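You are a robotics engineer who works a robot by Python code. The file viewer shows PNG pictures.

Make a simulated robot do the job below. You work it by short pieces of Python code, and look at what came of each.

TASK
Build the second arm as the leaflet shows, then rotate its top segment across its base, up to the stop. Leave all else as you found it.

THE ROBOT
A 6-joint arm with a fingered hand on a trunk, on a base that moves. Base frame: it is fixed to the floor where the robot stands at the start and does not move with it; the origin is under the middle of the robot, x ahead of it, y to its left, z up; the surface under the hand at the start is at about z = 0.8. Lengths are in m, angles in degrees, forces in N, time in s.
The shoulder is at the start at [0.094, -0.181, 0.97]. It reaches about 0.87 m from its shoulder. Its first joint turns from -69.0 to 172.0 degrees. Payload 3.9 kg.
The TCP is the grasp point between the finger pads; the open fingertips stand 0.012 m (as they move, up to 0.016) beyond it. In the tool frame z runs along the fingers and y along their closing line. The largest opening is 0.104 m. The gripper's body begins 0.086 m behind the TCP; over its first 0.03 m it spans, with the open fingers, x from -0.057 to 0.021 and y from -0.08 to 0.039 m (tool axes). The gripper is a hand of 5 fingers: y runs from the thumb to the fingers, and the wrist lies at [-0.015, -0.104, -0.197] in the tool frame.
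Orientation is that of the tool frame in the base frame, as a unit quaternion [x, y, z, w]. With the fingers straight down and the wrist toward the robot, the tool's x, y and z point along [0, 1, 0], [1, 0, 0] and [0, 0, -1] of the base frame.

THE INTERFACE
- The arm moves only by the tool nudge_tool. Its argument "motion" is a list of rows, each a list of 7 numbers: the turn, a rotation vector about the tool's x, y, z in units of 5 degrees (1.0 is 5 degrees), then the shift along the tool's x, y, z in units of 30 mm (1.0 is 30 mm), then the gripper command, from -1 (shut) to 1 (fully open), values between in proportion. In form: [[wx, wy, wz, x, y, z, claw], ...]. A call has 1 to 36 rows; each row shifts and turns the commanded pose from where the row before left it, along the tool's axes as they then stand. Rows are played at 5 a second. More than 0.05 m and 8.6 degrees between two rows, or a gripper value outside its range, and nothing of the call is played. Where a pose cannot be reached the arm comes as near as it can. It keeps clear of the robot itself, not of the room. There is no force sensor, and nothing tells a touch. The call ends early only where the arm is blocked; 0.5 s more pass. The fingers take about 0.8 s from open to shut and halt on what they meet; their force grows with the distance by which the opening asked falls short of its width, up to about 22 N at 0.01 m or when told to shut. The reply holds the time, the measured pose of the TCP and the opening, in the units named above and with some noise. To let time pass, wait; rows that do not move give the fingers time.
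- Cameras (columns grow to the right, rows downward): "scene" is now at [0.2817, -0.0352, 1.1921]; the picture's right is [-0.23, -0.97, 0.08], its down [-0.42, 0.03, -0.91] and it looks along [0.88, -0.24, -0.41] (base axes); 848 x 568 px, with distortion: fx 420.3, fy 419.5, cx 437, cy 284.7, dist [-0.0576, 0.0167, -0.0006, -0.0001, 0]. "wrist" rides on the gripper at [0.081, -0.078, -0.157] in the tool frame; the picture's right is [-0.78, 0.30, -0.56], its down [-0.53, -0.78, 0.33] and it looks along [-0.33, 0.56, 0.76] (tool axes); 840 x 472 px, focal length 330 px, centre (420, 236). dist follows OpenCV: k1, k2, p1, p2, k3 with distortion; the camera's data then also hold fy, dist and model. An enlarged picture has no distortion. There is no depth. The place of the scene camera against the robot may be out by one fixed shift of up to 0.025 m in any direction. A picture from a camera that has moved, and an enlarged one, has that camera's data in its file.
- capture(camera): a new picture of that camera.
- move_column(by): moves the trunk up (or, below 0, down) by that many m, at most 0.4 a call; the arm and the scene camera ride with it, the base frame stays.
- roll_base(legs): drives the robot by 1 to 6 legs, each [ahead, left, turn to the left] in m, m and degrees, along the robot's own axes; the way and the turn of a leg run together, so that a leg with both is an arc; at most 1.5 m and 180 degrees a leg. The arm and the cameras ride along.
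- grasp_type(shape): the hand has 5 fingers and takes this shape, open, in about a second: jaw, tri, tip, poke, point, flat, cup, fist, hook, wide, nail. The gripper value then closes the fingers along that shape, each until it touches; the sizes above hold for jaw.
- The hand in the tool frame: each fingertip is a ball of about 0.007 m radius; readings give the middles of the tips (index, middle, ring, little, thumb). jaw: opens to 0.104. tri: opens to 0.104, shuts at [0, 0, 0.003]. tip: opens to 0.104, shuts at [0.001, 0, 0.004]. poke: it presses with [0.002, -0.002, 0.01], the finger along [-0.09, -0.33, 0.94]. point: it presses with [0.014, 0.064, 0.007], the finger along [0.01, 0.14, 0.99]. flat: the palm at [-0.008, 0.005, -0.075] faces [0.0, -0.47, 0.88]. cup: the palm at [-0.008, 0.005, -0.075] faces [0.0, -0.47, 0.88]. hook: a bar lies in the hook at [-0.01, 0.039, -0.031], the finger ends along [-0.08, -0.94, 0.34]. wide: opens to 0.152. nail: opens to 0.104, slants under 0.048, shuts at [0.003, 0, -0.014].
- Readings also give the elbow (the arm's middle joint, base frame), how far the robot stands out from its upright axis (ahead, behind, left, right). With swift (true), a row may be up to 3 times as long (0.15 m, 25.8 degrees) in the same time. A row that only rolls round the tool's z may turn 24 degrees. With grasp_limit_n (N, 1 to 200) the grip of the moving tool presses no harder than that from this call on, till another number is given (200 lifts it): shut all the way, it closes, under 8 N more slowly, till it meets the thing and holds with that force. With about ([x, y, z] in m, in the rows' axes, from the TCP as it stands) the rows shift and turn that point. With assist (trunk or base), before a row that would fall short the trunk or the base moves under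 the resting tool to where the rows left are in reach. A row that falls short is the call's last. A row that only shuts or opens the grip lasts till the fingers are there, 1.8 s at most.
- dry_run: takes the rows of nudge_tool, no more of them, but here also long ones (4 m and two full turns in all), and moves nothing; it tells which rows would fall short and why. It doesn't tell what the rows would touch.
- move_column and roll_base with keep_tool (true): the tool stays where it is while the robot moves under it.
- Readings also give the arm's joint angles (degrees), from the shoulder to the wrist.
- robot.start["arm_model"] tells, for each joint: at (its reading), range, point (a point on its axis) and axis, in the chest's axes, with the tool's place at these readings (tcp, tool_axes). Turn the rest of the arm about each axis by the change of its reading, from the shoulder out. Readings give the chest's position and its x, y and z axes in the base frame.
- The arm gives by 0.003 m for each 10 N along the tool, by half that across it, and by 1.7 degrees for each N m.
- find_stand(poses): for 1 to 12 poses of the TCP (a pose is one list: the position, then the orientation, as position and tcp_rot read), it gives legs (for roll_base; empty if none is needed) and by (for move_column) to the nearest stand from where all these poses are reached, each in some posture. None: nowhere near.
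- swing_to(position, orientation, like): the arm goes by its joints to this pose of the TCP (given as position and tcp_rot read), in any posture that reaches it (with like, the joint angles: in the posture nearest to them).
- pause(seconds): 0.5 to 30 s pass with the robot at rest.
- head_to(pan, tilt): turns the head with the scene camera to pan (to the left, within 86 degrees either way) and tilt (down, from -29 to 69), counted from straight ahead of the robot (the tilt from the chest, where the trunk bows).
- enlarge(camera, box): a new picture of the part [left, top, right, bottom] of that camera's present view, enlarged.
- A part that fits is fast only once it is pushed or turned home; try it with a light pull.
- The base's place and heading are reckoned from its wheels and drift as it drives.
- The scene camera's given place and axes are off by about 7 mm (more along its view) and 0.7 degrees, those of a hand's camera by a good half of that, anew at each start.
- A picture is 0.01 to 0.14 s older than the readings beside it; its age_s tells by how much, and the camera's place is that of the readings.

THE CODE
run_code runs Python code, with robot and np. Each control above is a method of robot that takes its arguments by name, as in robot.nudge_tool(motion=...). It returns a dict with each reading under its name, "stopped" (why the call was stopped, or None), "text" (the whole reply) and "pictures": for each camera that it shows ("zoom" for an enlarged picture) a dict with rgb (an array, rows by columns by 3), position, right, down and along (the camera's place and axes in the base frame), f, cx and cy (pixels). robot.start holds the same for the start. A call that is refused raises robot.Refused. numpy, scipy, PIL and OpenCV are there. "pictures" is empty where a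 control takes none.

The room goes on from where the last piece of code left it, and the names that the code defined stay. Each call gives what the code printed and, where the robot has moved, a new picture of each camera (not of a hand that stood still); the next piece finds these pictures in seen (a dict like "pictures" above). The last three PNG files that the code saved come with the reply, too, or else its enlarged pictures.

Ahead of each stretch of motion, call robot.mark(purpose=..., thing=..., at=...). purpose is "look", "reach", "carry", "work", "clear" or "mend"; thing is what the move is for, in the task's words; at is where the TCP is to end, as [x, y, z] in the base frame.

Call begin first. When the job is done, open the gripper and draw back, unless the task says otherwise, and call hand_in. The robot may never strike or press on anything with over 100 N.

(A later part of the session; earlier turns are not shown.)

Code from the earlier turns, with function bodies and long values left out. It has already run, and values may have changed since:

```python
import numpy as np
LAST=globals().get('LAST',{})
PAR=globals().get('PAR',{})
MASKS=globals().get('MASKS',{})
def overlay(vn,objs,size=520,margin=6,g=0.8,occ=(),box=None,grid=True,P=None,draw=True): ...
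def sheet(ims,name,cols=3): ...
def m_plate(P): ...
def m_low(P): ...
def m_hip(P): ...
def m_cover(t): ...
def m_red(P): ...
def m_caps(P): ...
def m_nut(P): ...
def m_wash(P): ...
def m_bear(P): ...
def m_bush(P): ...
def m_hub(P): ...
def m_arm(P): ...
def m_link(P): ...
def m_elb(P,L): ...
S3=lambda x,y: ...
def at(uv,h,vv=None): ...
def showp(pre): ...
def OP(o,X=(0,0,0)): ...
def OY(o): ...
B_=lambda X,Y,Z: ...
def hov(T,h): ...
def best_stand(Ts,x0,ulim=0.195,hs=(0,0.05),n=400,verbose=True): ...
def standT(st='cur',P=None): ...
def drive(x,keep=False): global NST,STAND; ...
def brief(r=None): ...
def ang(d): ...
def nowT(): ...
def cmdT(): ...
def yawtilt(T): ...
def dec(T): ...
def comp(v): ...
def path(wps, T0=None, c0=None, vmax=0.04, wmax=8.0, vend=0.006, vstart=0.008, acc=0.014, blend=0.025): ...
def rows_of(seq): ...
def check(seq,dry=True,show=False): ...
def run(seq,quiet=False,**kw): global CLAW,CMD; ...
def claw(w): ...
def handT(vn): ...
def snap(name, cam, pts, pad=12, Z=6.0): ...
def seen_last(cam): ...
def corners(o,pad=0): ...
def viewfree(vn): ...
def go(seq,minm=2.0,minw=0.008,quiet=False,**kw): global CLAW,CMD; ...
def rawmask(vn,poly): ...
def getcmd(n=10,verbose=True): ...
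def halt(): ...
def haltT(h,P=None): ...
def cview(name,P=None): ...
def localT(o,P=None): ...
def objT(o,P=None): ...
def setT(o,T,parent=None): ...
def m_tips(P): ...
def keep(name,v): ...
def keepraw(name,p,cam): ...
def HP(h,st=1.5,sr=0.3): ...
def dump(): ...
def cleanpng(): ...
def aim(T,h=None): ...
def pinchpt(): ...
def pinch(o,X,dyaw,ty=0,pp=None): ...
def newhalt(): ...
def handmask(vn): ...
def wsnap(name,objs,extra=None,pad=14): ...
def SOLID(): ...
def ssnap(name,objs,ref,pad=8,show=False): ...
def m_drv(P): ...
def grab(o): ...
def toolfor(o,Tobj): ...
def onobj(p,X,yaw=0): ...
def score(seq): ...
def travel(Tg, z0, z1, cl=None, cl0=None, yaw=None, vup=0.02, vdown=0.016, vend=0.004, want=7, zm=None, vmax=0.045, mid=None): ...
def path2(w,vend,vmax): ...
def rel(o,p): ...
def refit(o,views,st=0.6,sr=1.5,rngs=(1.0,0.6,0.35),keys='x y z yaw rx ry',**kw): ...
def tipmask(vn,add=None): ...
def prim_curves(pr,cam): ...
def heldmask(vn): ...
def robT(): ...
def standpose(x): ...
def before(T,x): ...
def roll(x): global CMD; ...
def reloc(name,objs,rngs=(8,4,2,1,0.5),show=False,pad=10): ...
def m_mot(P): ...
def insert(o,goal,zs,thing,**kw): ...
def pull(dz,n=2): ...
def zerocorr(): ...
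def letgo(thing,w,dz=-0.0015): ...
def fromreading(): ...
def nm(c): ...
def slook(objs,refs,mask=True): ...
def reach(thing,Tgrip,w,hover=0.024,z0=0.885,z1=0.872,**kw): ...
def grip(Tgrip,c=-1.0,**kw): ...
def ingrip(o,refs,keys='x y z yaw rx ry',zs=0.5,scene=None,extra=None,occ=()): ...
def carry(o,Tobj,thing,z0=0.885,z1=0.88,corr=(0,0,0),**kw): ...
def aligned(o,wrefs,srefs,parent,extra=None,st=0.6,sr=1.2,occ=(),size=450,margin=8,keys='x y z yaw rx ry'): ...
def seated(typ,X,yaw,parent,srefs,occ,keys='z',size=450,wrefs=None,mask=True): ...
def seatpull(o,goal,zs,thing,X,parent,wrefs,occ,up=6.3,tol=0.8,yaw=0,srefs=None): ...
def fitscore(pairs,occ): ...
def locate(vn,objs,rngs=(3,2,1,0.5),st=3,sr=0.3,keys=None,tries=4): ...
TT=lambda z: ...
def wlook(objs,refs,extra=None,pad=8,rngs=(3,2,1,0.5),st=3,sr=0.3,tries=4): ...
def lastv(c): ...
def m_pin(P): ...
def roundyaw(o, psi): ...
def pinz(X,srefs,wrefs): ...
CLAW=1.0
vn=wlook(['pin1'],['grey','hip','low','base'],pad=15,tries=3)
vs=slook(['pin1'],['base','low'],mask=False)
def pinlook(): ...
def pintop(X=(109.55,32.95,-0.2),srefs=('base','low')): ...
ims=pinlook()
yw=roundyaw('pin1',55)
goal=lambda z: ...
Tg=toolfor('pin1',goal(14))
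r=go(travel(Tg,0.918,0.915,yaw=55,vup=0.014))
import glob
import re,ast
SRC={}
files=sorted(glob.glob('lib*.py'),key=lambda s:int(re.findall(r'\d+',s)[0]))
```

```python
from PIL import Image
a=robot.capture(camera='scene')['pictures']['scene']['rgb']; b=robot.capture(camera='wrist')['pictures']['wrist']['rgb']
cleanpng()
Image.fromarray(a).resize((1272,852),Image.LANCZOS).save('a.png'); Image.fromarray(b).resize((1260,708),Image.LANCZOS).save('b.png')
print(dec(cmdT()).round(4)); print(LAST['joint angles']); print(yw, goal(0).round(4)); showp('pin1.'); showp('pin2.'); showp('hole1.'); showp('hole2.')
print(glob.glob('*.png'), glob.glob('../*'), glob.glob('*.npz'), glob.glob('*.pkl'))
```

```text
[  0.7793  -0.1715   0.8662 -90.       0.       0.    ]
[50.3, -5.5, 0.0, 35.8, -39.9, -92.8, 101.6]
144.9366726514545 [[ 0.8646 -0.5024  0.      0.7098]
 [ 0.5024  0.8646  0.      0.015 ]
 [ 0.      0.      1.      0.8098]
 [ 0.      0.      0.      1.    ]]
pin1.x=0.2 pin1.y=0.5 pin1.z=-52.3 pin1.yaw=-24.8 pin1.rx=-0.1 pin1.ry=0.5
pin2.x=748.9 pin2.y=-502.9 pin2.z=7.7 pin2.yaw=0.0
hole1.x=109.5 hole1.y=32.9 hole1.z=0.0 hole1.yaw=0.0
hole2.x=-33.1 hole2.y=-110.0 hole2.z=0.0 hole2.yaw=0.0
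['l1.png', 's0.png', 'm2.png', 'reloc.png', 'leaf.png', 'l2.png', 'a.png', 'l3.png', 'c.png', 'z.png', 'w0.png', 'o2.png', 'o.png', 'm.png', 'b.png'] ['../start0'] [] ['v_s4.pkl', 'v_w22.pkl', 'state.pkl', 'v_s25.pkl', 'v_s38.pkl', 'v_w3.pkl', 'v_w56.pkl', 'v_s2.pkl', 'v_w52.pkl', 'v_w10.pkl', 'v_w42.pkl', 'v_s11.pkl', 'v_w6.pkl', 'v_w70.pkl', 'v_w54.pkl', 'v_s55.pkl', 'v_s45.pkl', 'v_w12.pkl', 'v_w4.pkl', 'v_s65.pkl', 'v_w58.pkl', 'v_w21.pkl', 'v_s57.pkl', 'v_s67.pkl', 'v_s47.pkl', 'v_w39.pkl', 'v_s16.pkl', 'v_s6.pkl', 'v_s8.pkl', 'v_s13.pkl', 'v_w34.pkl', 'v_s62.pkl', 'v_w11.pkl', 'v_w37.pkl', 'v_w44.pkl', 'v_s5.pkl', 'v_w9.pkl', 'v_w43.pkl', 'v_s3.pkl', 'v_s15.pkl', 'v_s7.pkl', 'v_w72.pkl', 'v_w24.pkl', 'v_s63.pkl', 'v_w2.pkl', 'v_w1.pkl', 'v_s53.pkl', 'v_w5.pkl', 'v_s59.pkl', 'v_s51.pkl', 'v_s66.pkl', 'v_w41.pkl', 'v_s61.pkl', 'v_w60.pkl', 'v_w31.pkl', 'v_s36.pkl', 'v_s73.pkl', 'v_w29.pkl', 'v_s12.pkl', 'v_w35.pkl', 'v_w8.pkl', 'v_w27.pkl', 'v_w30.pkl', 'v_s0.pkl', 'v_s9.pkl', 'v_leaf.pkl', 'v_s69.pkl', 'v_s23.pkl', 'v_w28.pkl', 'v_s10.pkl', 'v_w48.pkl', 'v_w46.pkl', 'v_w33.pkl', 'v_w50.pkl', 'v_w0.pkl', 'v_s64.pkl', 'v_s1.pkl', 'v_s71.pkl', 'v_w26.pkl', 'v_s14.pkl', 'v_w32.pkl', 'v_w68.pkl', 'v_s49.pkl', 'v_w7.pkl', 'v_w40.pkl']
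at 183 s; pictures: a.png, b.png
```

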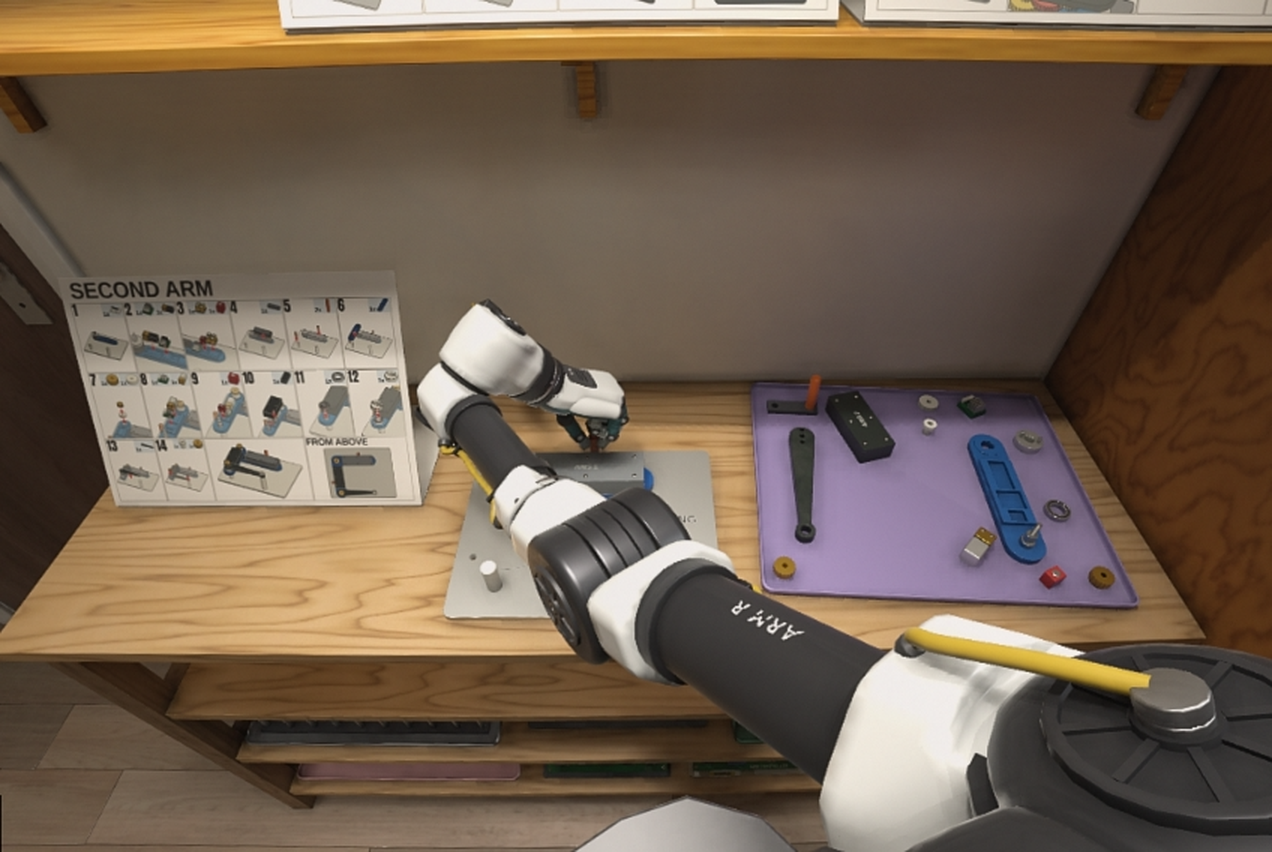

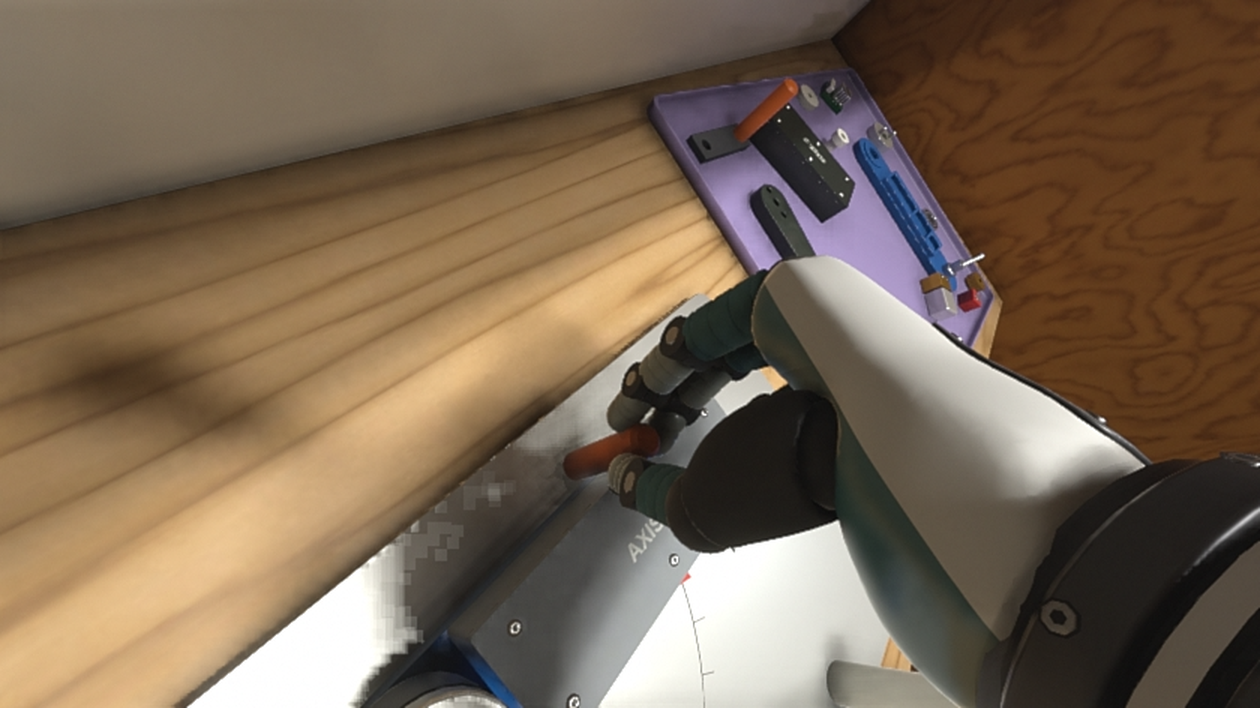

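View /workdir/runs/start0/leaf.png

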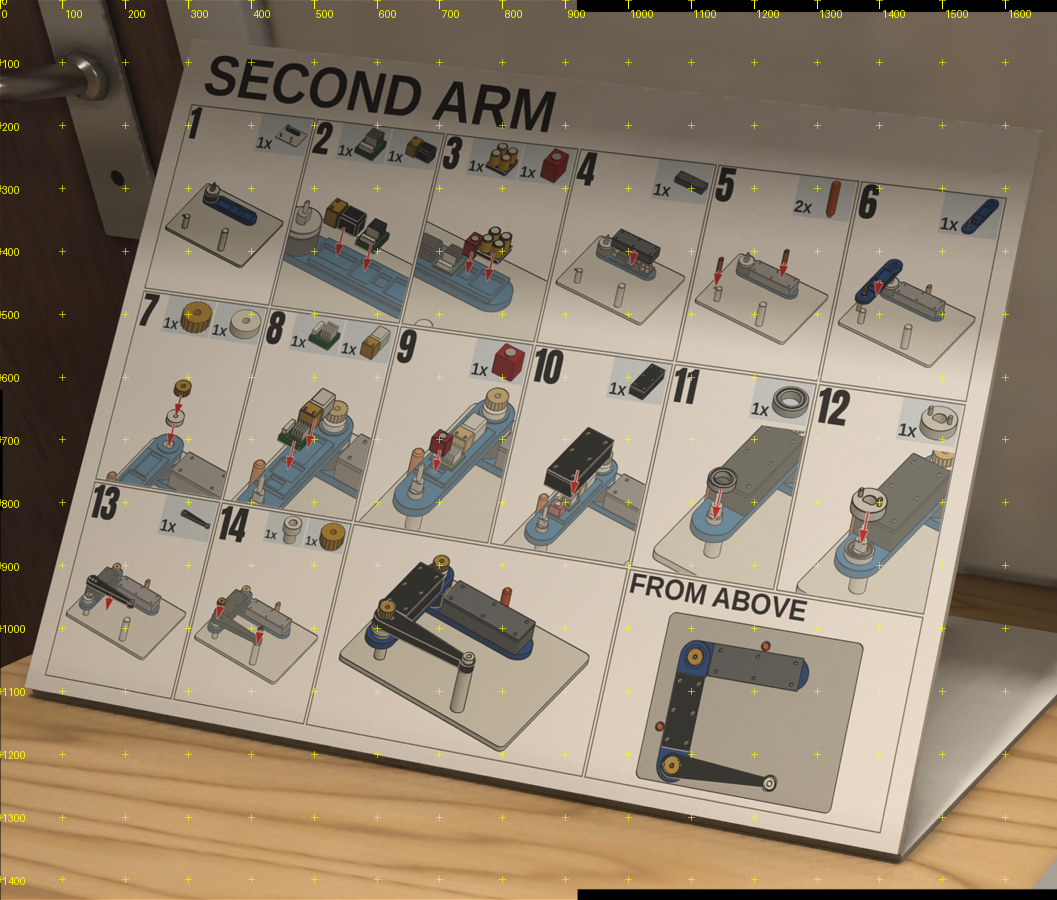

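View /workdir/runs/start0/l1.png

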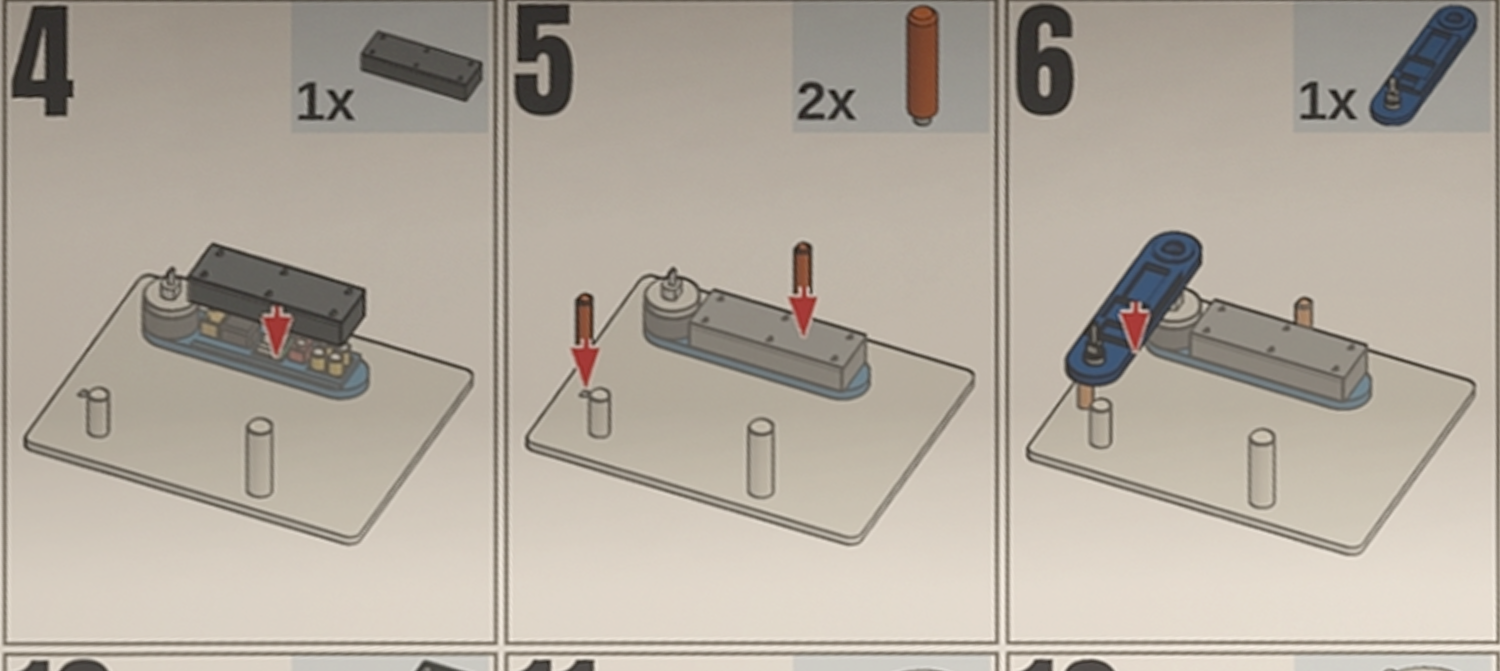

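View /workdir/runs/start0/l2.png

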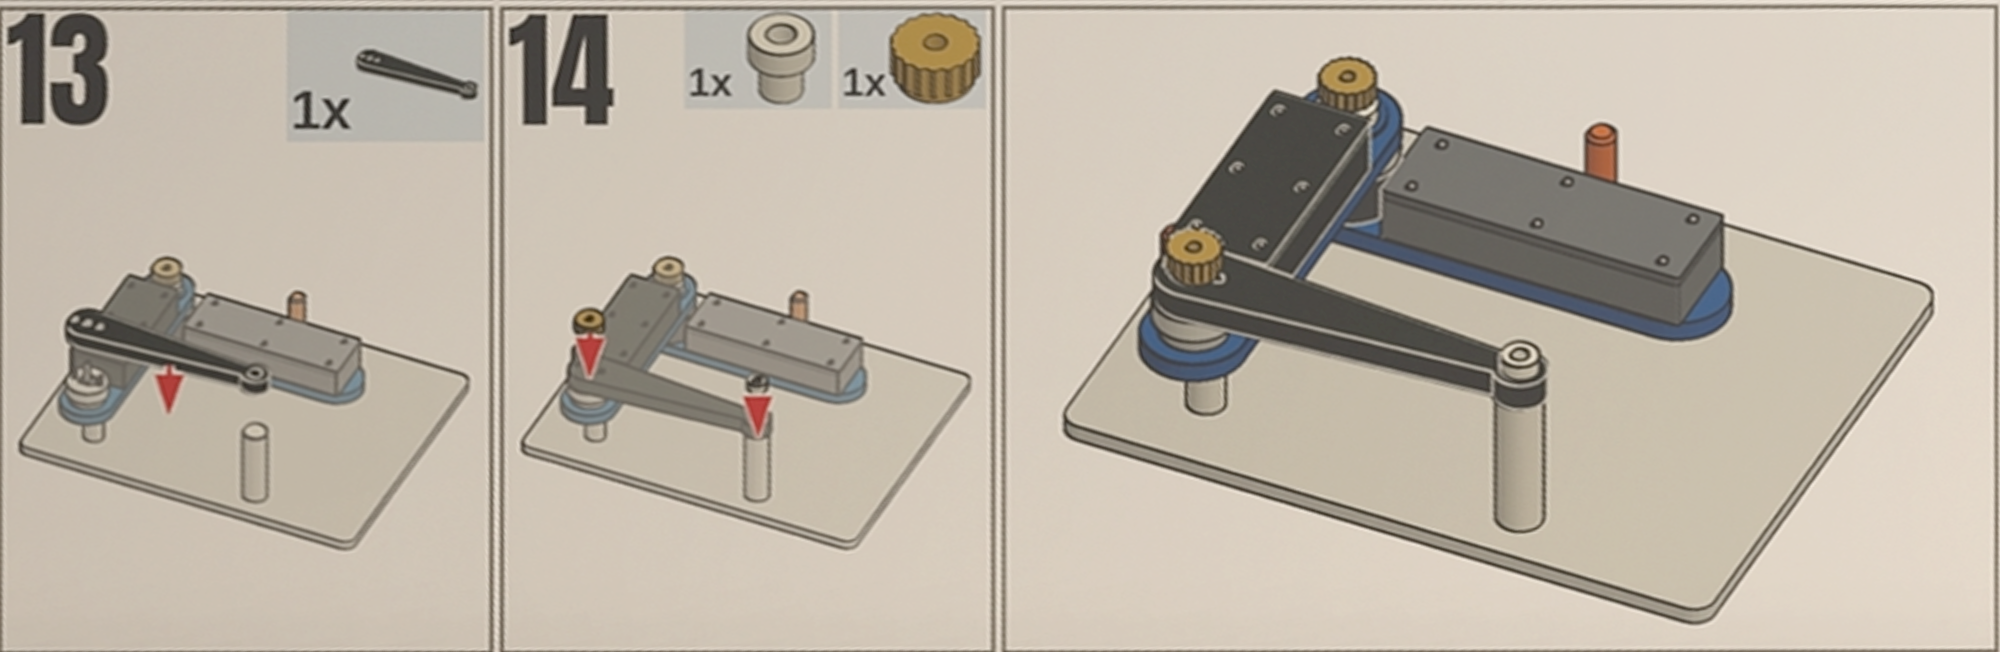

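View /workdir/runs/start0/l3.png

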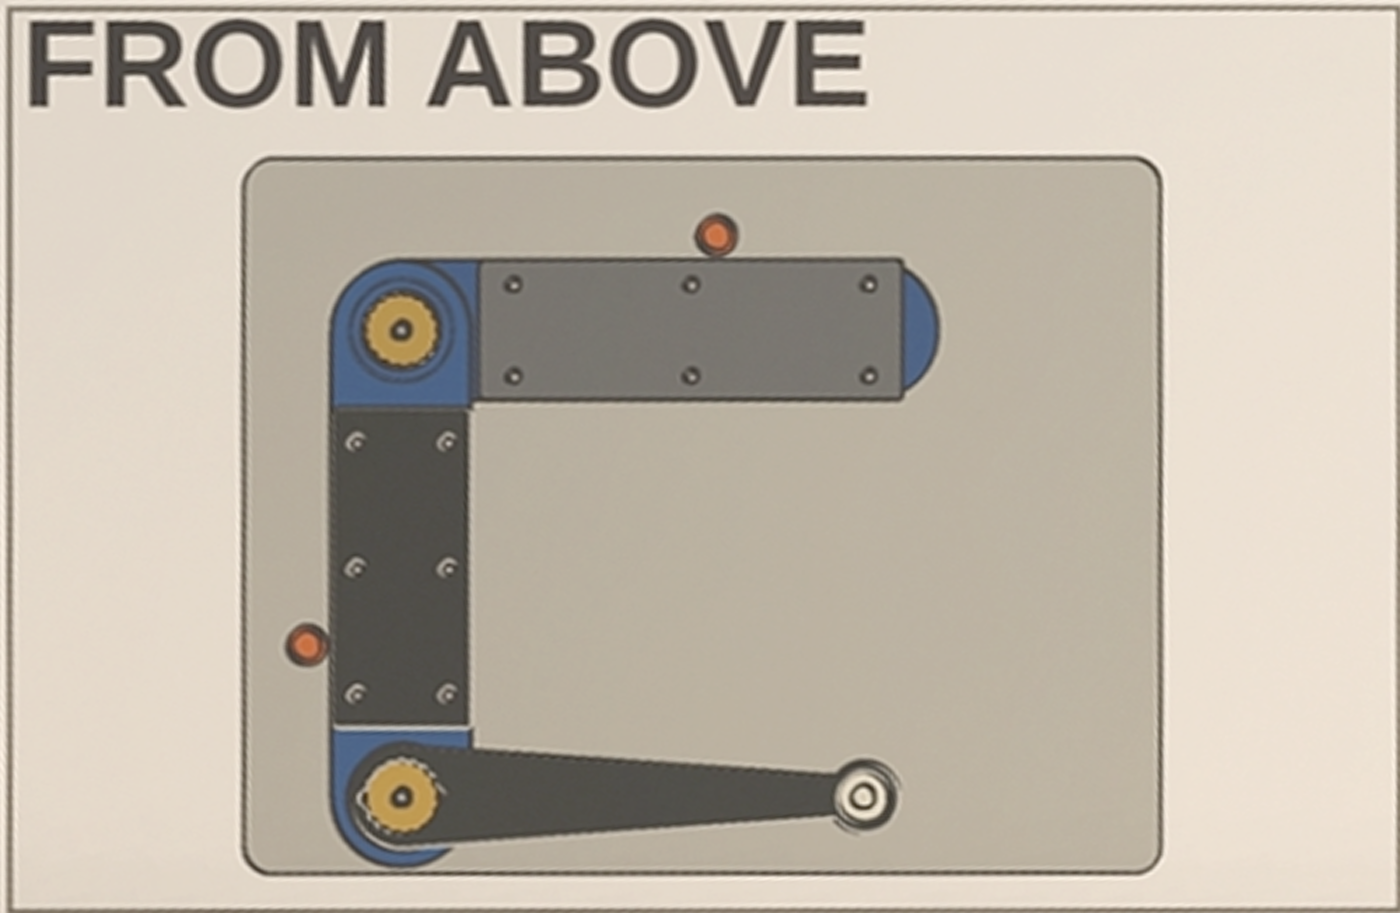

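```python
Tg=toolfor('pin1',goal(14)); g=dec(Tg); a=dec(cmdT()); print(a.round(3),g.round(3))
for psi in (55,):
  for fr,yf in [(0.0,0.6),(0.15,0.7),(0.25,0.8),(0.3,0.9),(0.1,0.85)]:
    up=a.copy(); up[2]=0.918
    m=up.copy(); m[:2]=a[:2]+(g[:2]-a[:2])*fr; m[3]=a[3]+(g[3]-a[3])*yf; m[2]=0.925
    ov=g.copy(); ov[2]=0.92
    seq=path2([(up,None,0.02),(m,None,0.045),(ov,None,0.045),(g,None,0.016)],0.004,0.045)
    print(fr,yf); check(seq)
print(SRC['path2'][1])
```

```text
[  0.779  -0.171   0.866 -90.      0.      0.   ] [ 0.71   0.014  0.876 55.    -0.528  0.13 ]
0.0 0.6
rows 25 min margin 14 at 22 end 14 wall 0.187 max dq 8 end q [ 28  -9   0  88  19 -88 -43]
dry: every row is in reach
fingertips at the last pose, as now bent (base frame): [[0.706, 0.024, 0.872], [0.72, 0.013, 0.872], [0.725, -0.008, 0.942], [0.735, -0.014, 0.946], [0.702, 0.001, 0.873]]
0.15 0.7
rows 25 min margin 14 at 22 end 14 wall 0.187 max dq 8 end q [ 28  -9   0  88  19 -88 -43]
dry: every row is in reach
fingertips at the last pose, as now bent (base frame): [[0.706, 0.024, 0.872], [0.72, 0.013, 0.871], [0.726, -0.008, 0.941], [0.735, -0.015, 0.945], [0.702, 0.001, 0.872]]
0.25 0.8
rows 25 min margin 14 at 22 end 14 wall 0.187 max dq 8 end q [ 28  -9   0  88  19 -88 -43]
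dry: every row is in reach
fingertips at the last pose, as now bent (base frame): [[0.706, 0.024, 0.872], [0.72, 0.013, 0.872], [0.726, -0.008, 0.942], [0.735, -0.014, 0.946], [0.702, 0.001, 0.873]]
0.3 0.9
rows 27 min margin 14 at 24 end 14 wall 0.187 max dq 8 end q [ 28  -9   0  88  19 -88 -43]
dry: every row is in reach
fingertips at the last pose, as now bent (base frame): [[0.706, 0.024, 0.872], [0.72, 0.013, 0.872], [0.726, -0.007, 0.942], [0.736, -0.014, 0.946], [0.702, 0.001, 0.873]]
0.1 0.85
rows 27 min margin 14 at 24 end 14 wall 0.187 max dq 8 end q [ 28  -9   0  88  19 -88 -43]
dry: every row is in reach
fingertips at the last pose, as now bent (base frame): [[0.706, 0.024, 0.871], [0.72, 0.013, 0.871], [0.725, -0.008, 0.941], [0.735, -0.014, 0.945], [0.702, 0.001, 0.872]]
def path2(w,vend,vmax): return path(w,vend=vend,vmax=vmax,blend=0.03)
at 183 s; pictures: scene, wrist
```

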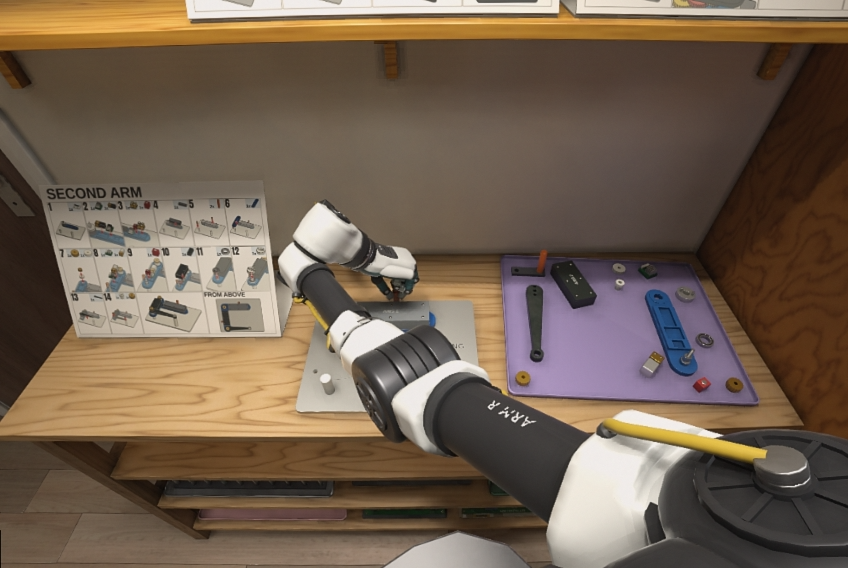

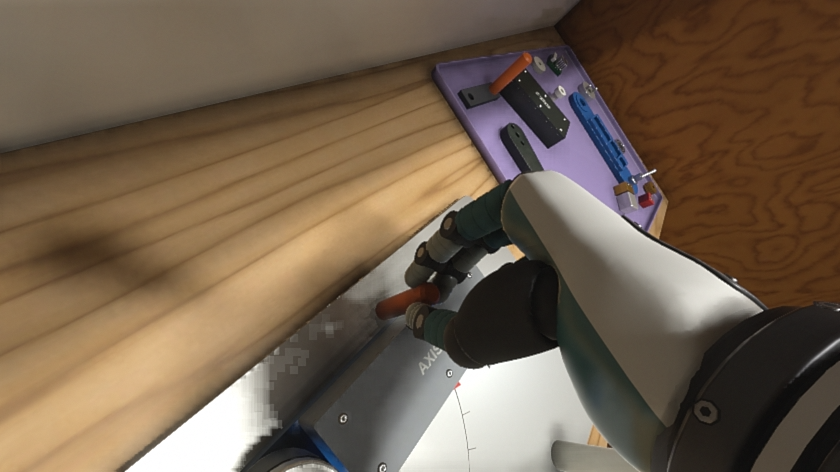

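```python
fr,yf=0.25,0.75
up=a.copy(); up[2]=0.920
m=up.copy(); m[:2]=a[:2]+(g[:2]-a[:2])*fr; m[3]=a[3]+(g[3]-a[3])*yf; m[2]=0.925
ov=g.copy(); ov[2]=0.915
seq=path2([(up,None,0.02),(m,None,0.045),(ov,None,0.045),(g,None,0.016)],0.004,0.045)
robot.mark(purpose='carry',thing='orange stop pin',at=[float(x) for x in Tg[:3,3]])
r=go(seq)
```

```text
rows 25 min margin 14 at 22 end 14 wall 0.187 max dq 8 end q [ 28  -9   0  88  19 -88 -43]
t 188.3 pos [709.6  12.4 875.3] yaw 55.1 z-axis [-0.     0.006 -1.   ] w 0.0058 q [27.4, -9.1, 0.0, 89.0, 18.1, -88.6, -42.5] stopped None
   meas-cmd mm [-0.3  -1.66 -0.88] deg(tool) [ 0.23  0.08 -0.1 ]
at 188 s; pictures: scene, wrist
```

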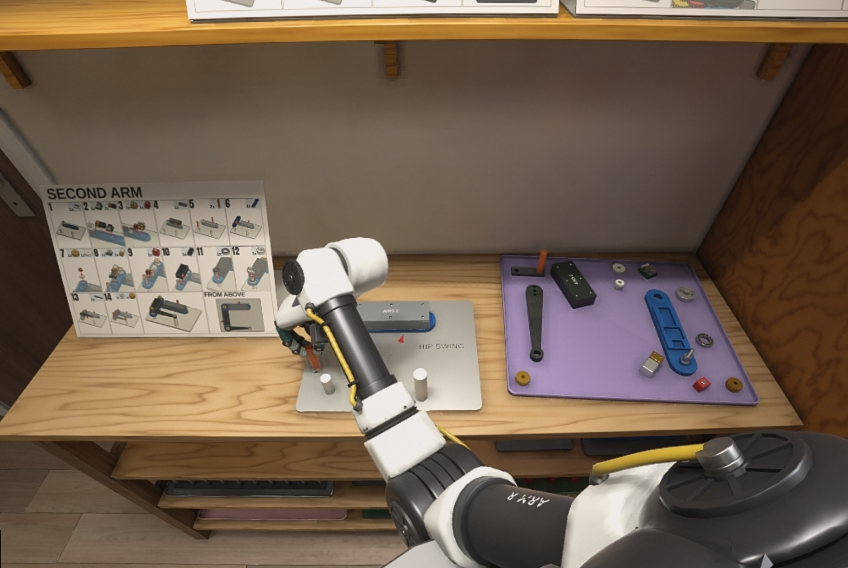

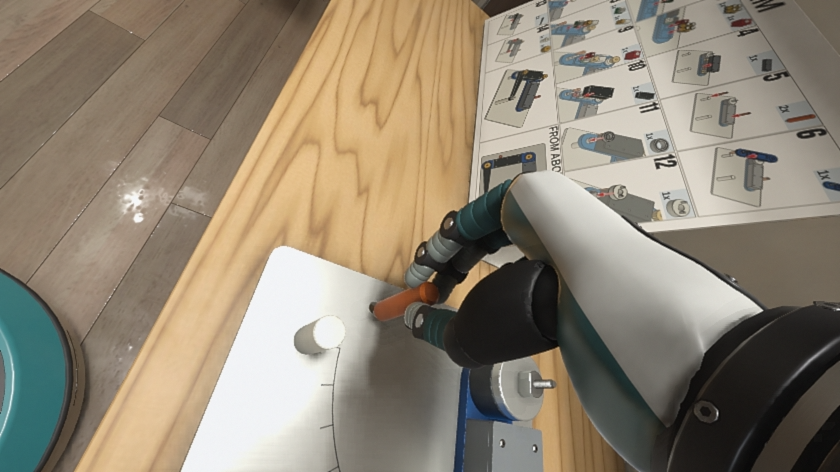

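```python
import inspect
cleanpng()
z1=robot.enlarge(camera='scene',box=[280,325,360,405])['pictures']['zoom']['rgb']
z2=robot.enlarge(camera='wrist',box=[350,265,450,340])['pictures']['zoom']['rgb']
Image.fromarray(z1).save('a.png'); Image.fromarray(z2).save('b.png')
```

```text
at 188 s; pictures: a.png, b.png
```

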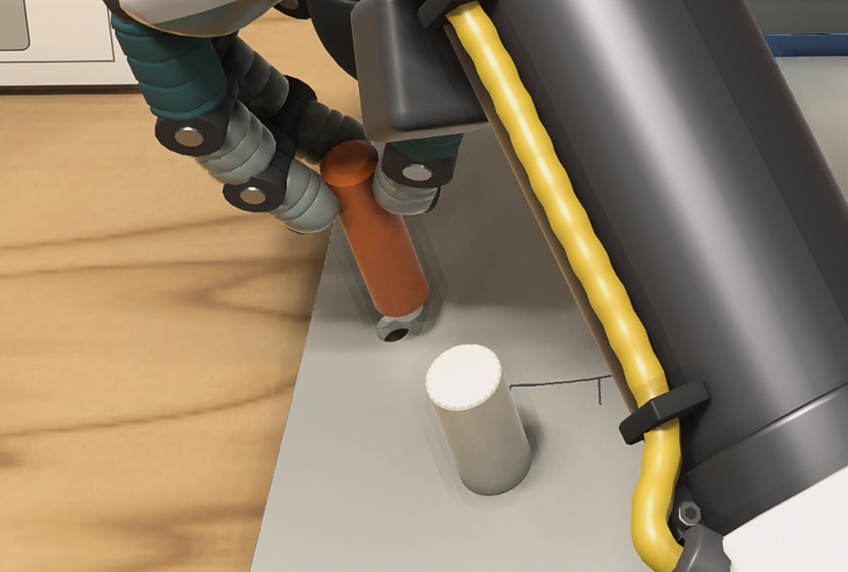

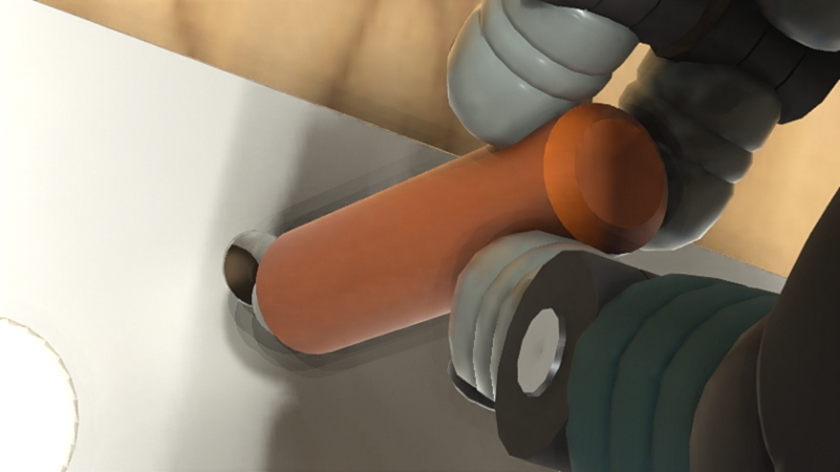

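```python
vn=wlook(['pin1','hole2'],['hip','low','base','grey','hole2'],pad=10,tries=3); heldmask(vn)
vs=slook(['pin1'],['base','hole2','low']); MASKS[vs]=MASKS[vs][:2]
cview(vn)
refit('pin1',[vn,vs],st=2,sr=3,keys='x y z rx ry',rngs=(3,2,1.2,0.7,0.35),thr=0.8)
cview(vn); rel('pin1','hole2')
ims=[overlay(vn,['pin1','hole2'],size=600,margin=8),overlay(vs,['pin1','hole2'],size=600,margin=8),overlay(vn,['hip','base','low','grey'],size=700,margin=3)]; cview(vn)
cleanpng(); sheet(ims,'m.png',cols=3)
```

```text
H47.tx=0.03(0.29) H47.ty=-4.15(0.20) H47.tz=-0.40(0.35) H47.rx=-0.13(0.12) H47.ry=-0.11(0.17) H47.rz=0.09(0.10)
  res: w74/hip n165 m0.11 w74/low n48 m0.01 w74/base n18 m0.10 w74/grey n163 m0.10 w74/hole2 n21 m0.12
s75.tx=0.05(0.25) s75.ty=0.06(0.30) s75.tz=0.14(0.26) s75.rx=-0.01(0.02) s75.ry=0.04(0.02) s75.rz=-0.02(0.02)
  res: s75/base n586 m0.11 s75/hole2 n28 m0.12 s75/low n183 m0.10
pin1.x=-0.91(0.22) pin1.y=1.55(0.25) pin1.z=-51.56(0.52) pin1.rx=0.39(0.15) pin1.ry=1.38(0.15)
  res: w74/pin1 n193 m0.04 s75/pin1 n180 m0.10
pin1 in hole2: xyz [ 4.75  0.63 14.36] yaw 145.03 lean x -0.82 y 0.51 deg
at 188 s; pictures: m.png
```

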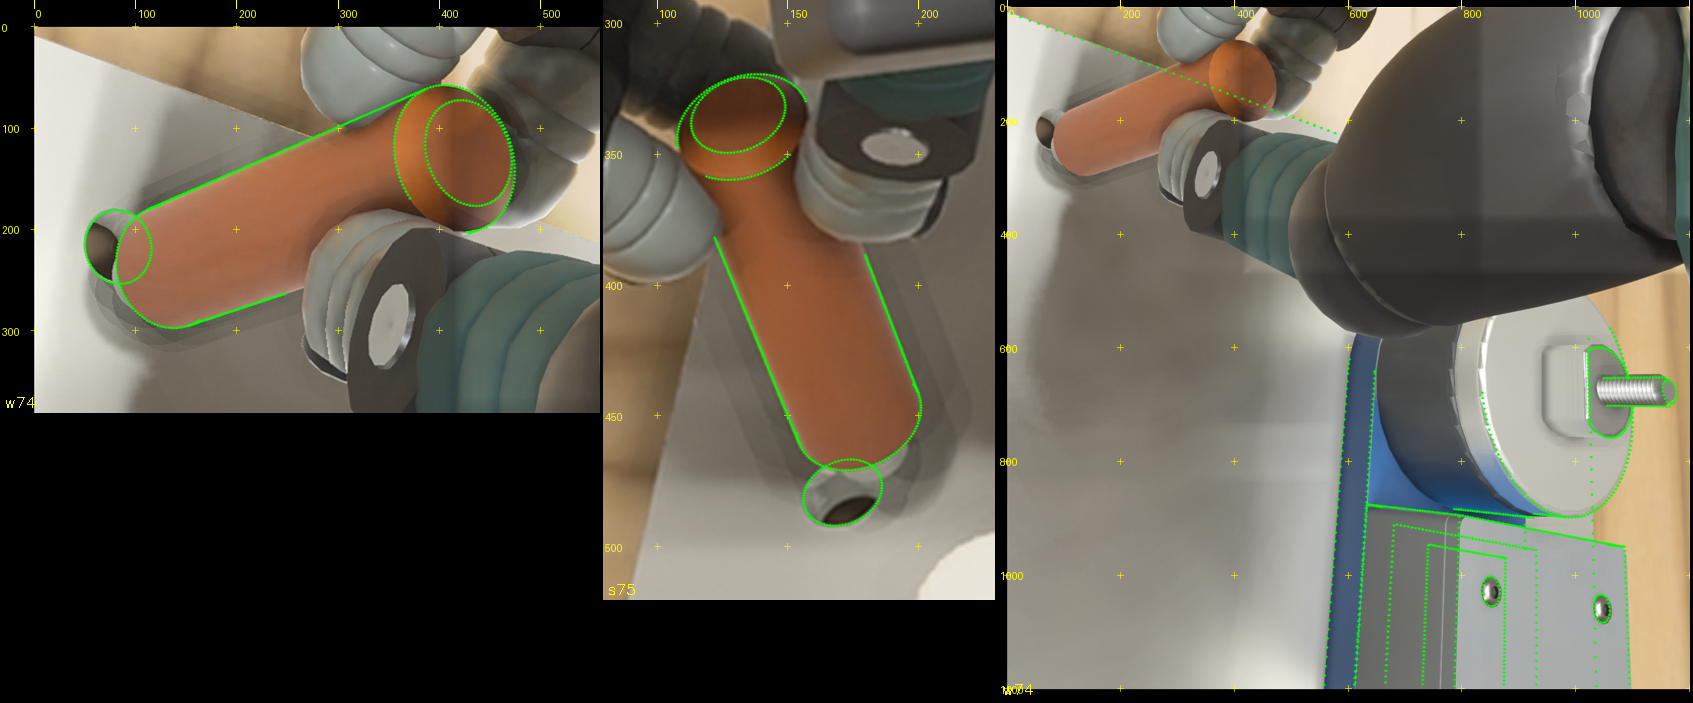

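```python
yw=roundyaw('pin1',55); goal=lambda z:onobj('hole2',(0,0,z),yw)
Tg=aim(toolfor('pin1',goal(10.0)))
robot.mark(purpose='carry',thing='orange stop pin',at=[float(x) for x in Tg[:3,3]])
go([(aim(toolfor('pin1',goal(12.0))),CLAW),(Tg,CLAW)])
def pinal(o,hole,wrefs,srefs,size=500):
    vn=wlook([o,hole],wrefs,pad=10,tries=2); heldmask(vn)
    vs=slook([o],srefs); MASKS[vs]=MASKS[vs][:2]; cview(vn)
    refit(o,[vn,vs],st=1.5,sr=3,keys='x y z rx ry',rngs=(2,1.2,0.7,0.35),thr=0.8,occ=['grey'])
    cview(vn); rel(o,hole)
    ims=[overlay(vn,[o,hole],size=size,margin=8,occ=['grey']),overlay(vs,[o,hole],size=size,margin=8,occ=['grey'])]; cview(vn); return ims
ims=pinal('pin1','hole2',['hip','low','base','grey'],['base','low'])
cleanpng(); sheet(ims,'m.png',cols=3)
```

```text
rows 2 min margin 14 at 0 end 14 wall 0.277 max dq 2 end q [ 27  -9   0  88  19 -86 -43]
t 188.9 pos [710.2  15.5 871.1] yaw 55.2 z-axis [ 0.013  0.023 -1.   ] w 0.0058 q [26.7, -9.3, 0.0, 88.9, 18.4, -87.1, -42.9] stopped None
   meas-cmd mm [-0.39 -2.66 -0.73] deg(tool) [-0.1   0.35 -0.3 ]
H48.tx=-0.01(0.41) H48.ty=-3.73(0.22) H48.tz=-0.17(0.40) H48.rx=0.09(0.12) H48.ry=-0.04(0.17) H48.rz=0.02(0.13)
  res: w76/hip n168 m0.08 w76/low n50 m0.04 w76/base n13 m0.31 w76/grey n169 m0.06
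s77.tx=0.13(0.26) s77.ty=-0.05(0.30) s77.tz=0.11(0.26) s77.rx=-0.02(0.02) s77.ry=0.03(0.02) s77.rz=-0.03(0.02)
  res: s77/base n581 m0.10 s77/low n178 m0.07
pin1.x=-1.34(0.23) pin1.y=1.96(0.27) pin1.z=-51.19(0.53) pin1.rx=0.50(0.15) pin1.ry=1.47(0.16)
  res: w76/pin1 n194 m0.02 s77/pin1 n179 m0.06
pin1 in hole2: xyz [-0.16 -0.83 10.59] yaw 144.86 lean x 0.09 y 0.28 deg
at 189 s; pictures: scene, wrist, m.png
```

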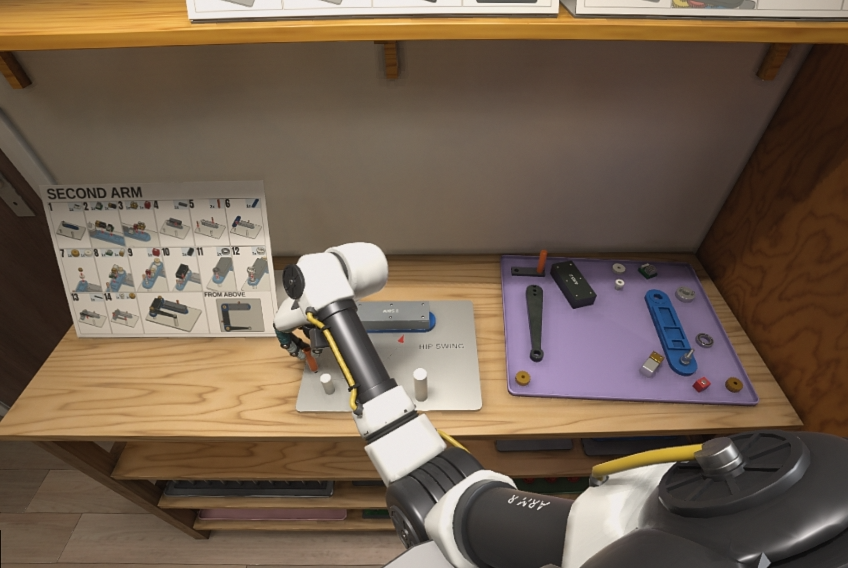

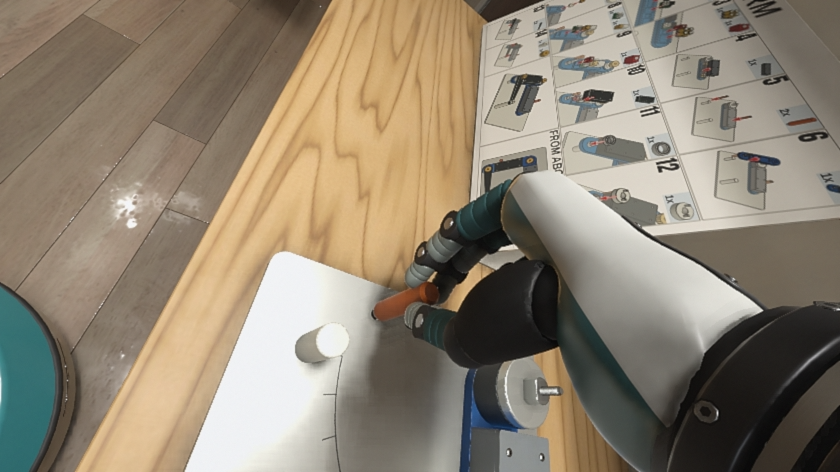

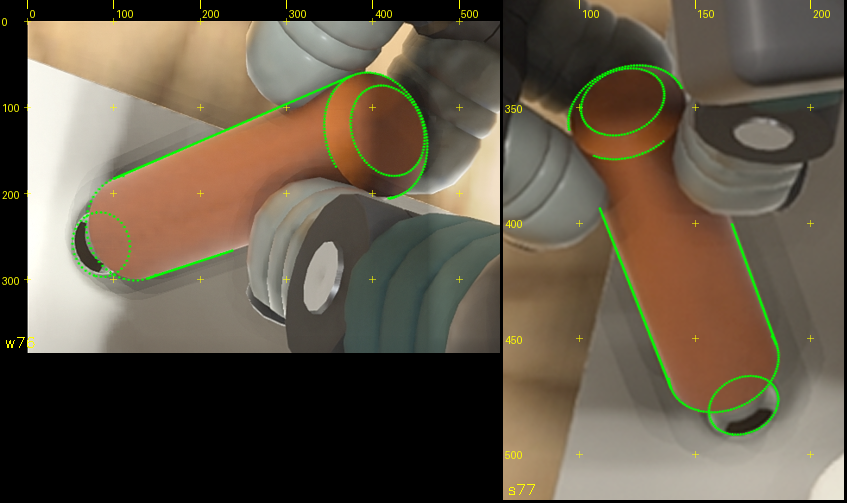

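```python
goal=lambda z:onobj('hole2',(0,-0.3,z),yw)
zp=insert('pin1',goal,[8.8,7.2,5.4,3.2,1.0],'orange stop pin')
ims=pinal('pin1','hole2',['hip','low','base','grey'],['base','low'])
cleanpng(); sheet(ims,'m.png',cols=3)
```

```text
rows 5 min margin 14 at 0 end 14 wall 0.278 max dq 1 end q [ 27  -9   0  86  19 -85 -44]
t 190.2 pos [711.2  17.4 862.6] yaw 55.1 z-axis [ 0.023  0.02  -1.   ] w 0.0058 q [26.2, -9.4, 0.0, 87.8, 18.2, -85.3, -43.8] stopped None
   meas-cmd mm [ 0.38 -0.58  0.36] deg(tool) [-0.32  0.09 -0.12]
by the readings the part is at z 2.09 (asked 1.0)
H49.tx=0.57(0.39) H49.ty=-2.74(0.21) H49.tz=0.16(0.39) H49.rx=0.12(0.12) H49.ry=-0.11(0.18) H49.rz=-0.01(0.13)
  res: w78/hip n168 m0.08 w78/low n45 m0.03 w78/base n13 m0.25 w78/grey n170 m0.07
s79.tx=0.05(0.26) s79.ty=0.03(0.30) s79.tz=0.13(0.27) s79.rx=-0.01(0.02) s79.ry=0.04(0.02) s79.rz=-0.01(0.02)
  res: s79/base n588 m0.10 s79/low n189 m0.09
pin1.x=-2.03(0.22) pin1.y=1.95(0.26) pin1.z=-51.54(0.58) pin1.rx=0.71(0.18) pin1.ry=2.53(0.19)
  res: w78/pin1 n195 m0.03 s79/pin1 n178 m0.14
pin1 in hole2: xyz [-0.53 -0.25  0.96] yaw 144.90 lean x -0.94 y 0.35 deg
at 190 s; pictures: scene, wrist, m.png
```

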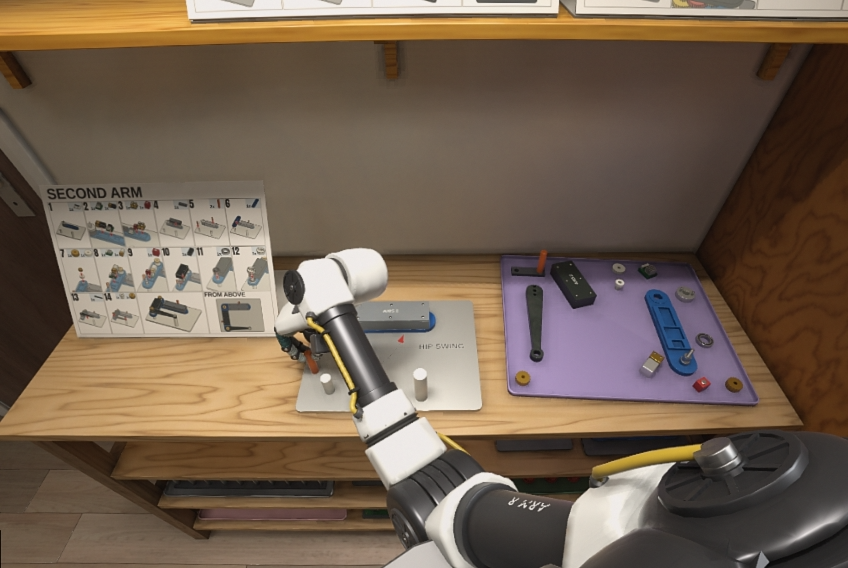

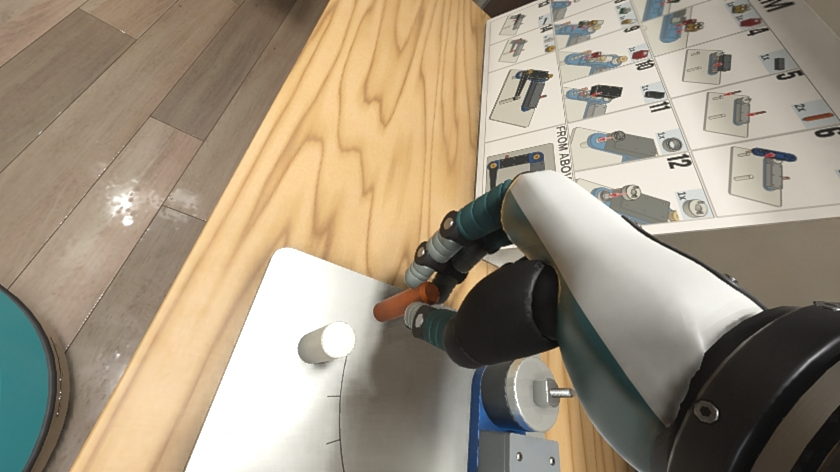

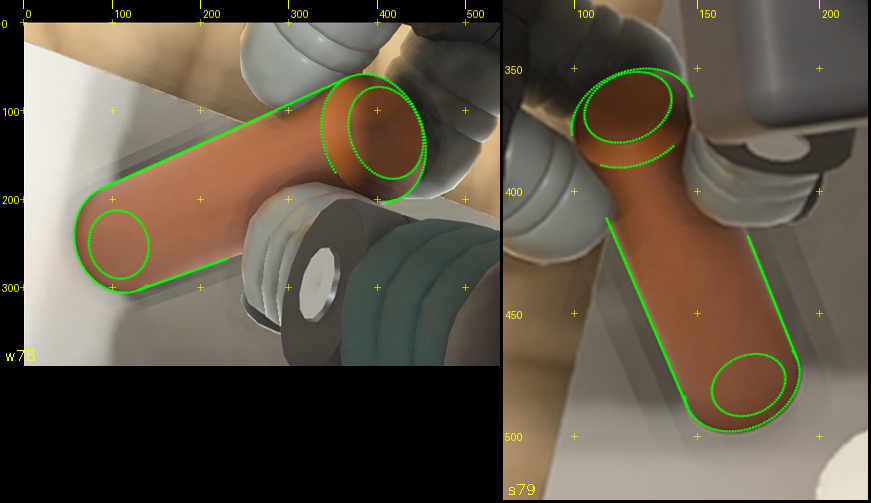

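```python
Rb=objT('base')[:3,:3]
def shift(T,d):
    T=T.copy(); T[:3,3]+=Rb@np.array(d,float)*1e-3; return T
T0=cmdT(); p0=nowT()[:3,3]
robot.mark(purpose='work',thing='orange stop pin',at=[float(x) for x in shift(T0,(0.9,-0.2,-4.6))[:3,3]])
go([(shift(T0,(0.6,-0.1,-1.5)),CLAW),(shift(T0,(0.9,-0.2,-3.2)),CLAW),(shift(T0,(0.9,-0.2,-4.6)),CLAW)])
print(Rb.T@(nowT()[:3,3]-p0)*1e3)
ims=pinal('pin1','hole2',['hip','low','base','grey'],['base','low'])
cleanpng(); sheet(ims,'m.png',cols=3)
```

```text
rows 3 min margin 14 at 0 end 14 wall 0.278 max dq 1 end q [ 26  -9   0  86  19 -84 -44]
t 191.3 pos [711.7  16.3 860.9] yaw 55.2 z-axis [ 0.026  0.017 -1.   ] w 0.0054 q [26.2, -9.2, 0.0, 87.6, 18.5, -84.9, -43.9] stopped None
   meas-cmd mm [ 1.44 -0.94  3.26] deg(tool) [-0.28 -0.16 -0.24]
[ 0.789   0.9152 -1.7   ]
H50.tx=1.32(0.40) H50.ty=-2.74(0.21) H50.tz=3.83(0.40) H50.rx=0.21(0.12) H50.ry=-0.19(0.19) H50.rz=-0.04(0.13)
  res: w80/hip n168 m0.09 w80/low n44 m0.03 w80/base n13 m0.22 w80/grey n166 m0.07
s81.tx=0.05(0.26) s81.ty=-0.06(0.30) s81.tz=0.13(0.27) s81.rx=-0.01(0.02) s81.ry=0.03(0.02) s81.rz=-0.01(0.02)
  res: s81/base n582 m0.10 s81/low n180 m0.07
pin1.x=-1.63(0.23) pin1.y=2.20(0.27) pin1.z=-51.01(0.58) pin1.rx=1.29(0.19) pin1.ry=2.00(0.20)
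  res: w80/pin1 n193 m0.04 s81/pin1 n170 m0.14
pin1 in hole2: xyz [-0.46  0.07  0.56] yaw 144.88 lean x -0.21 y 0.78 deg
at 191 s; pictures: scene, wrist, m.png
```

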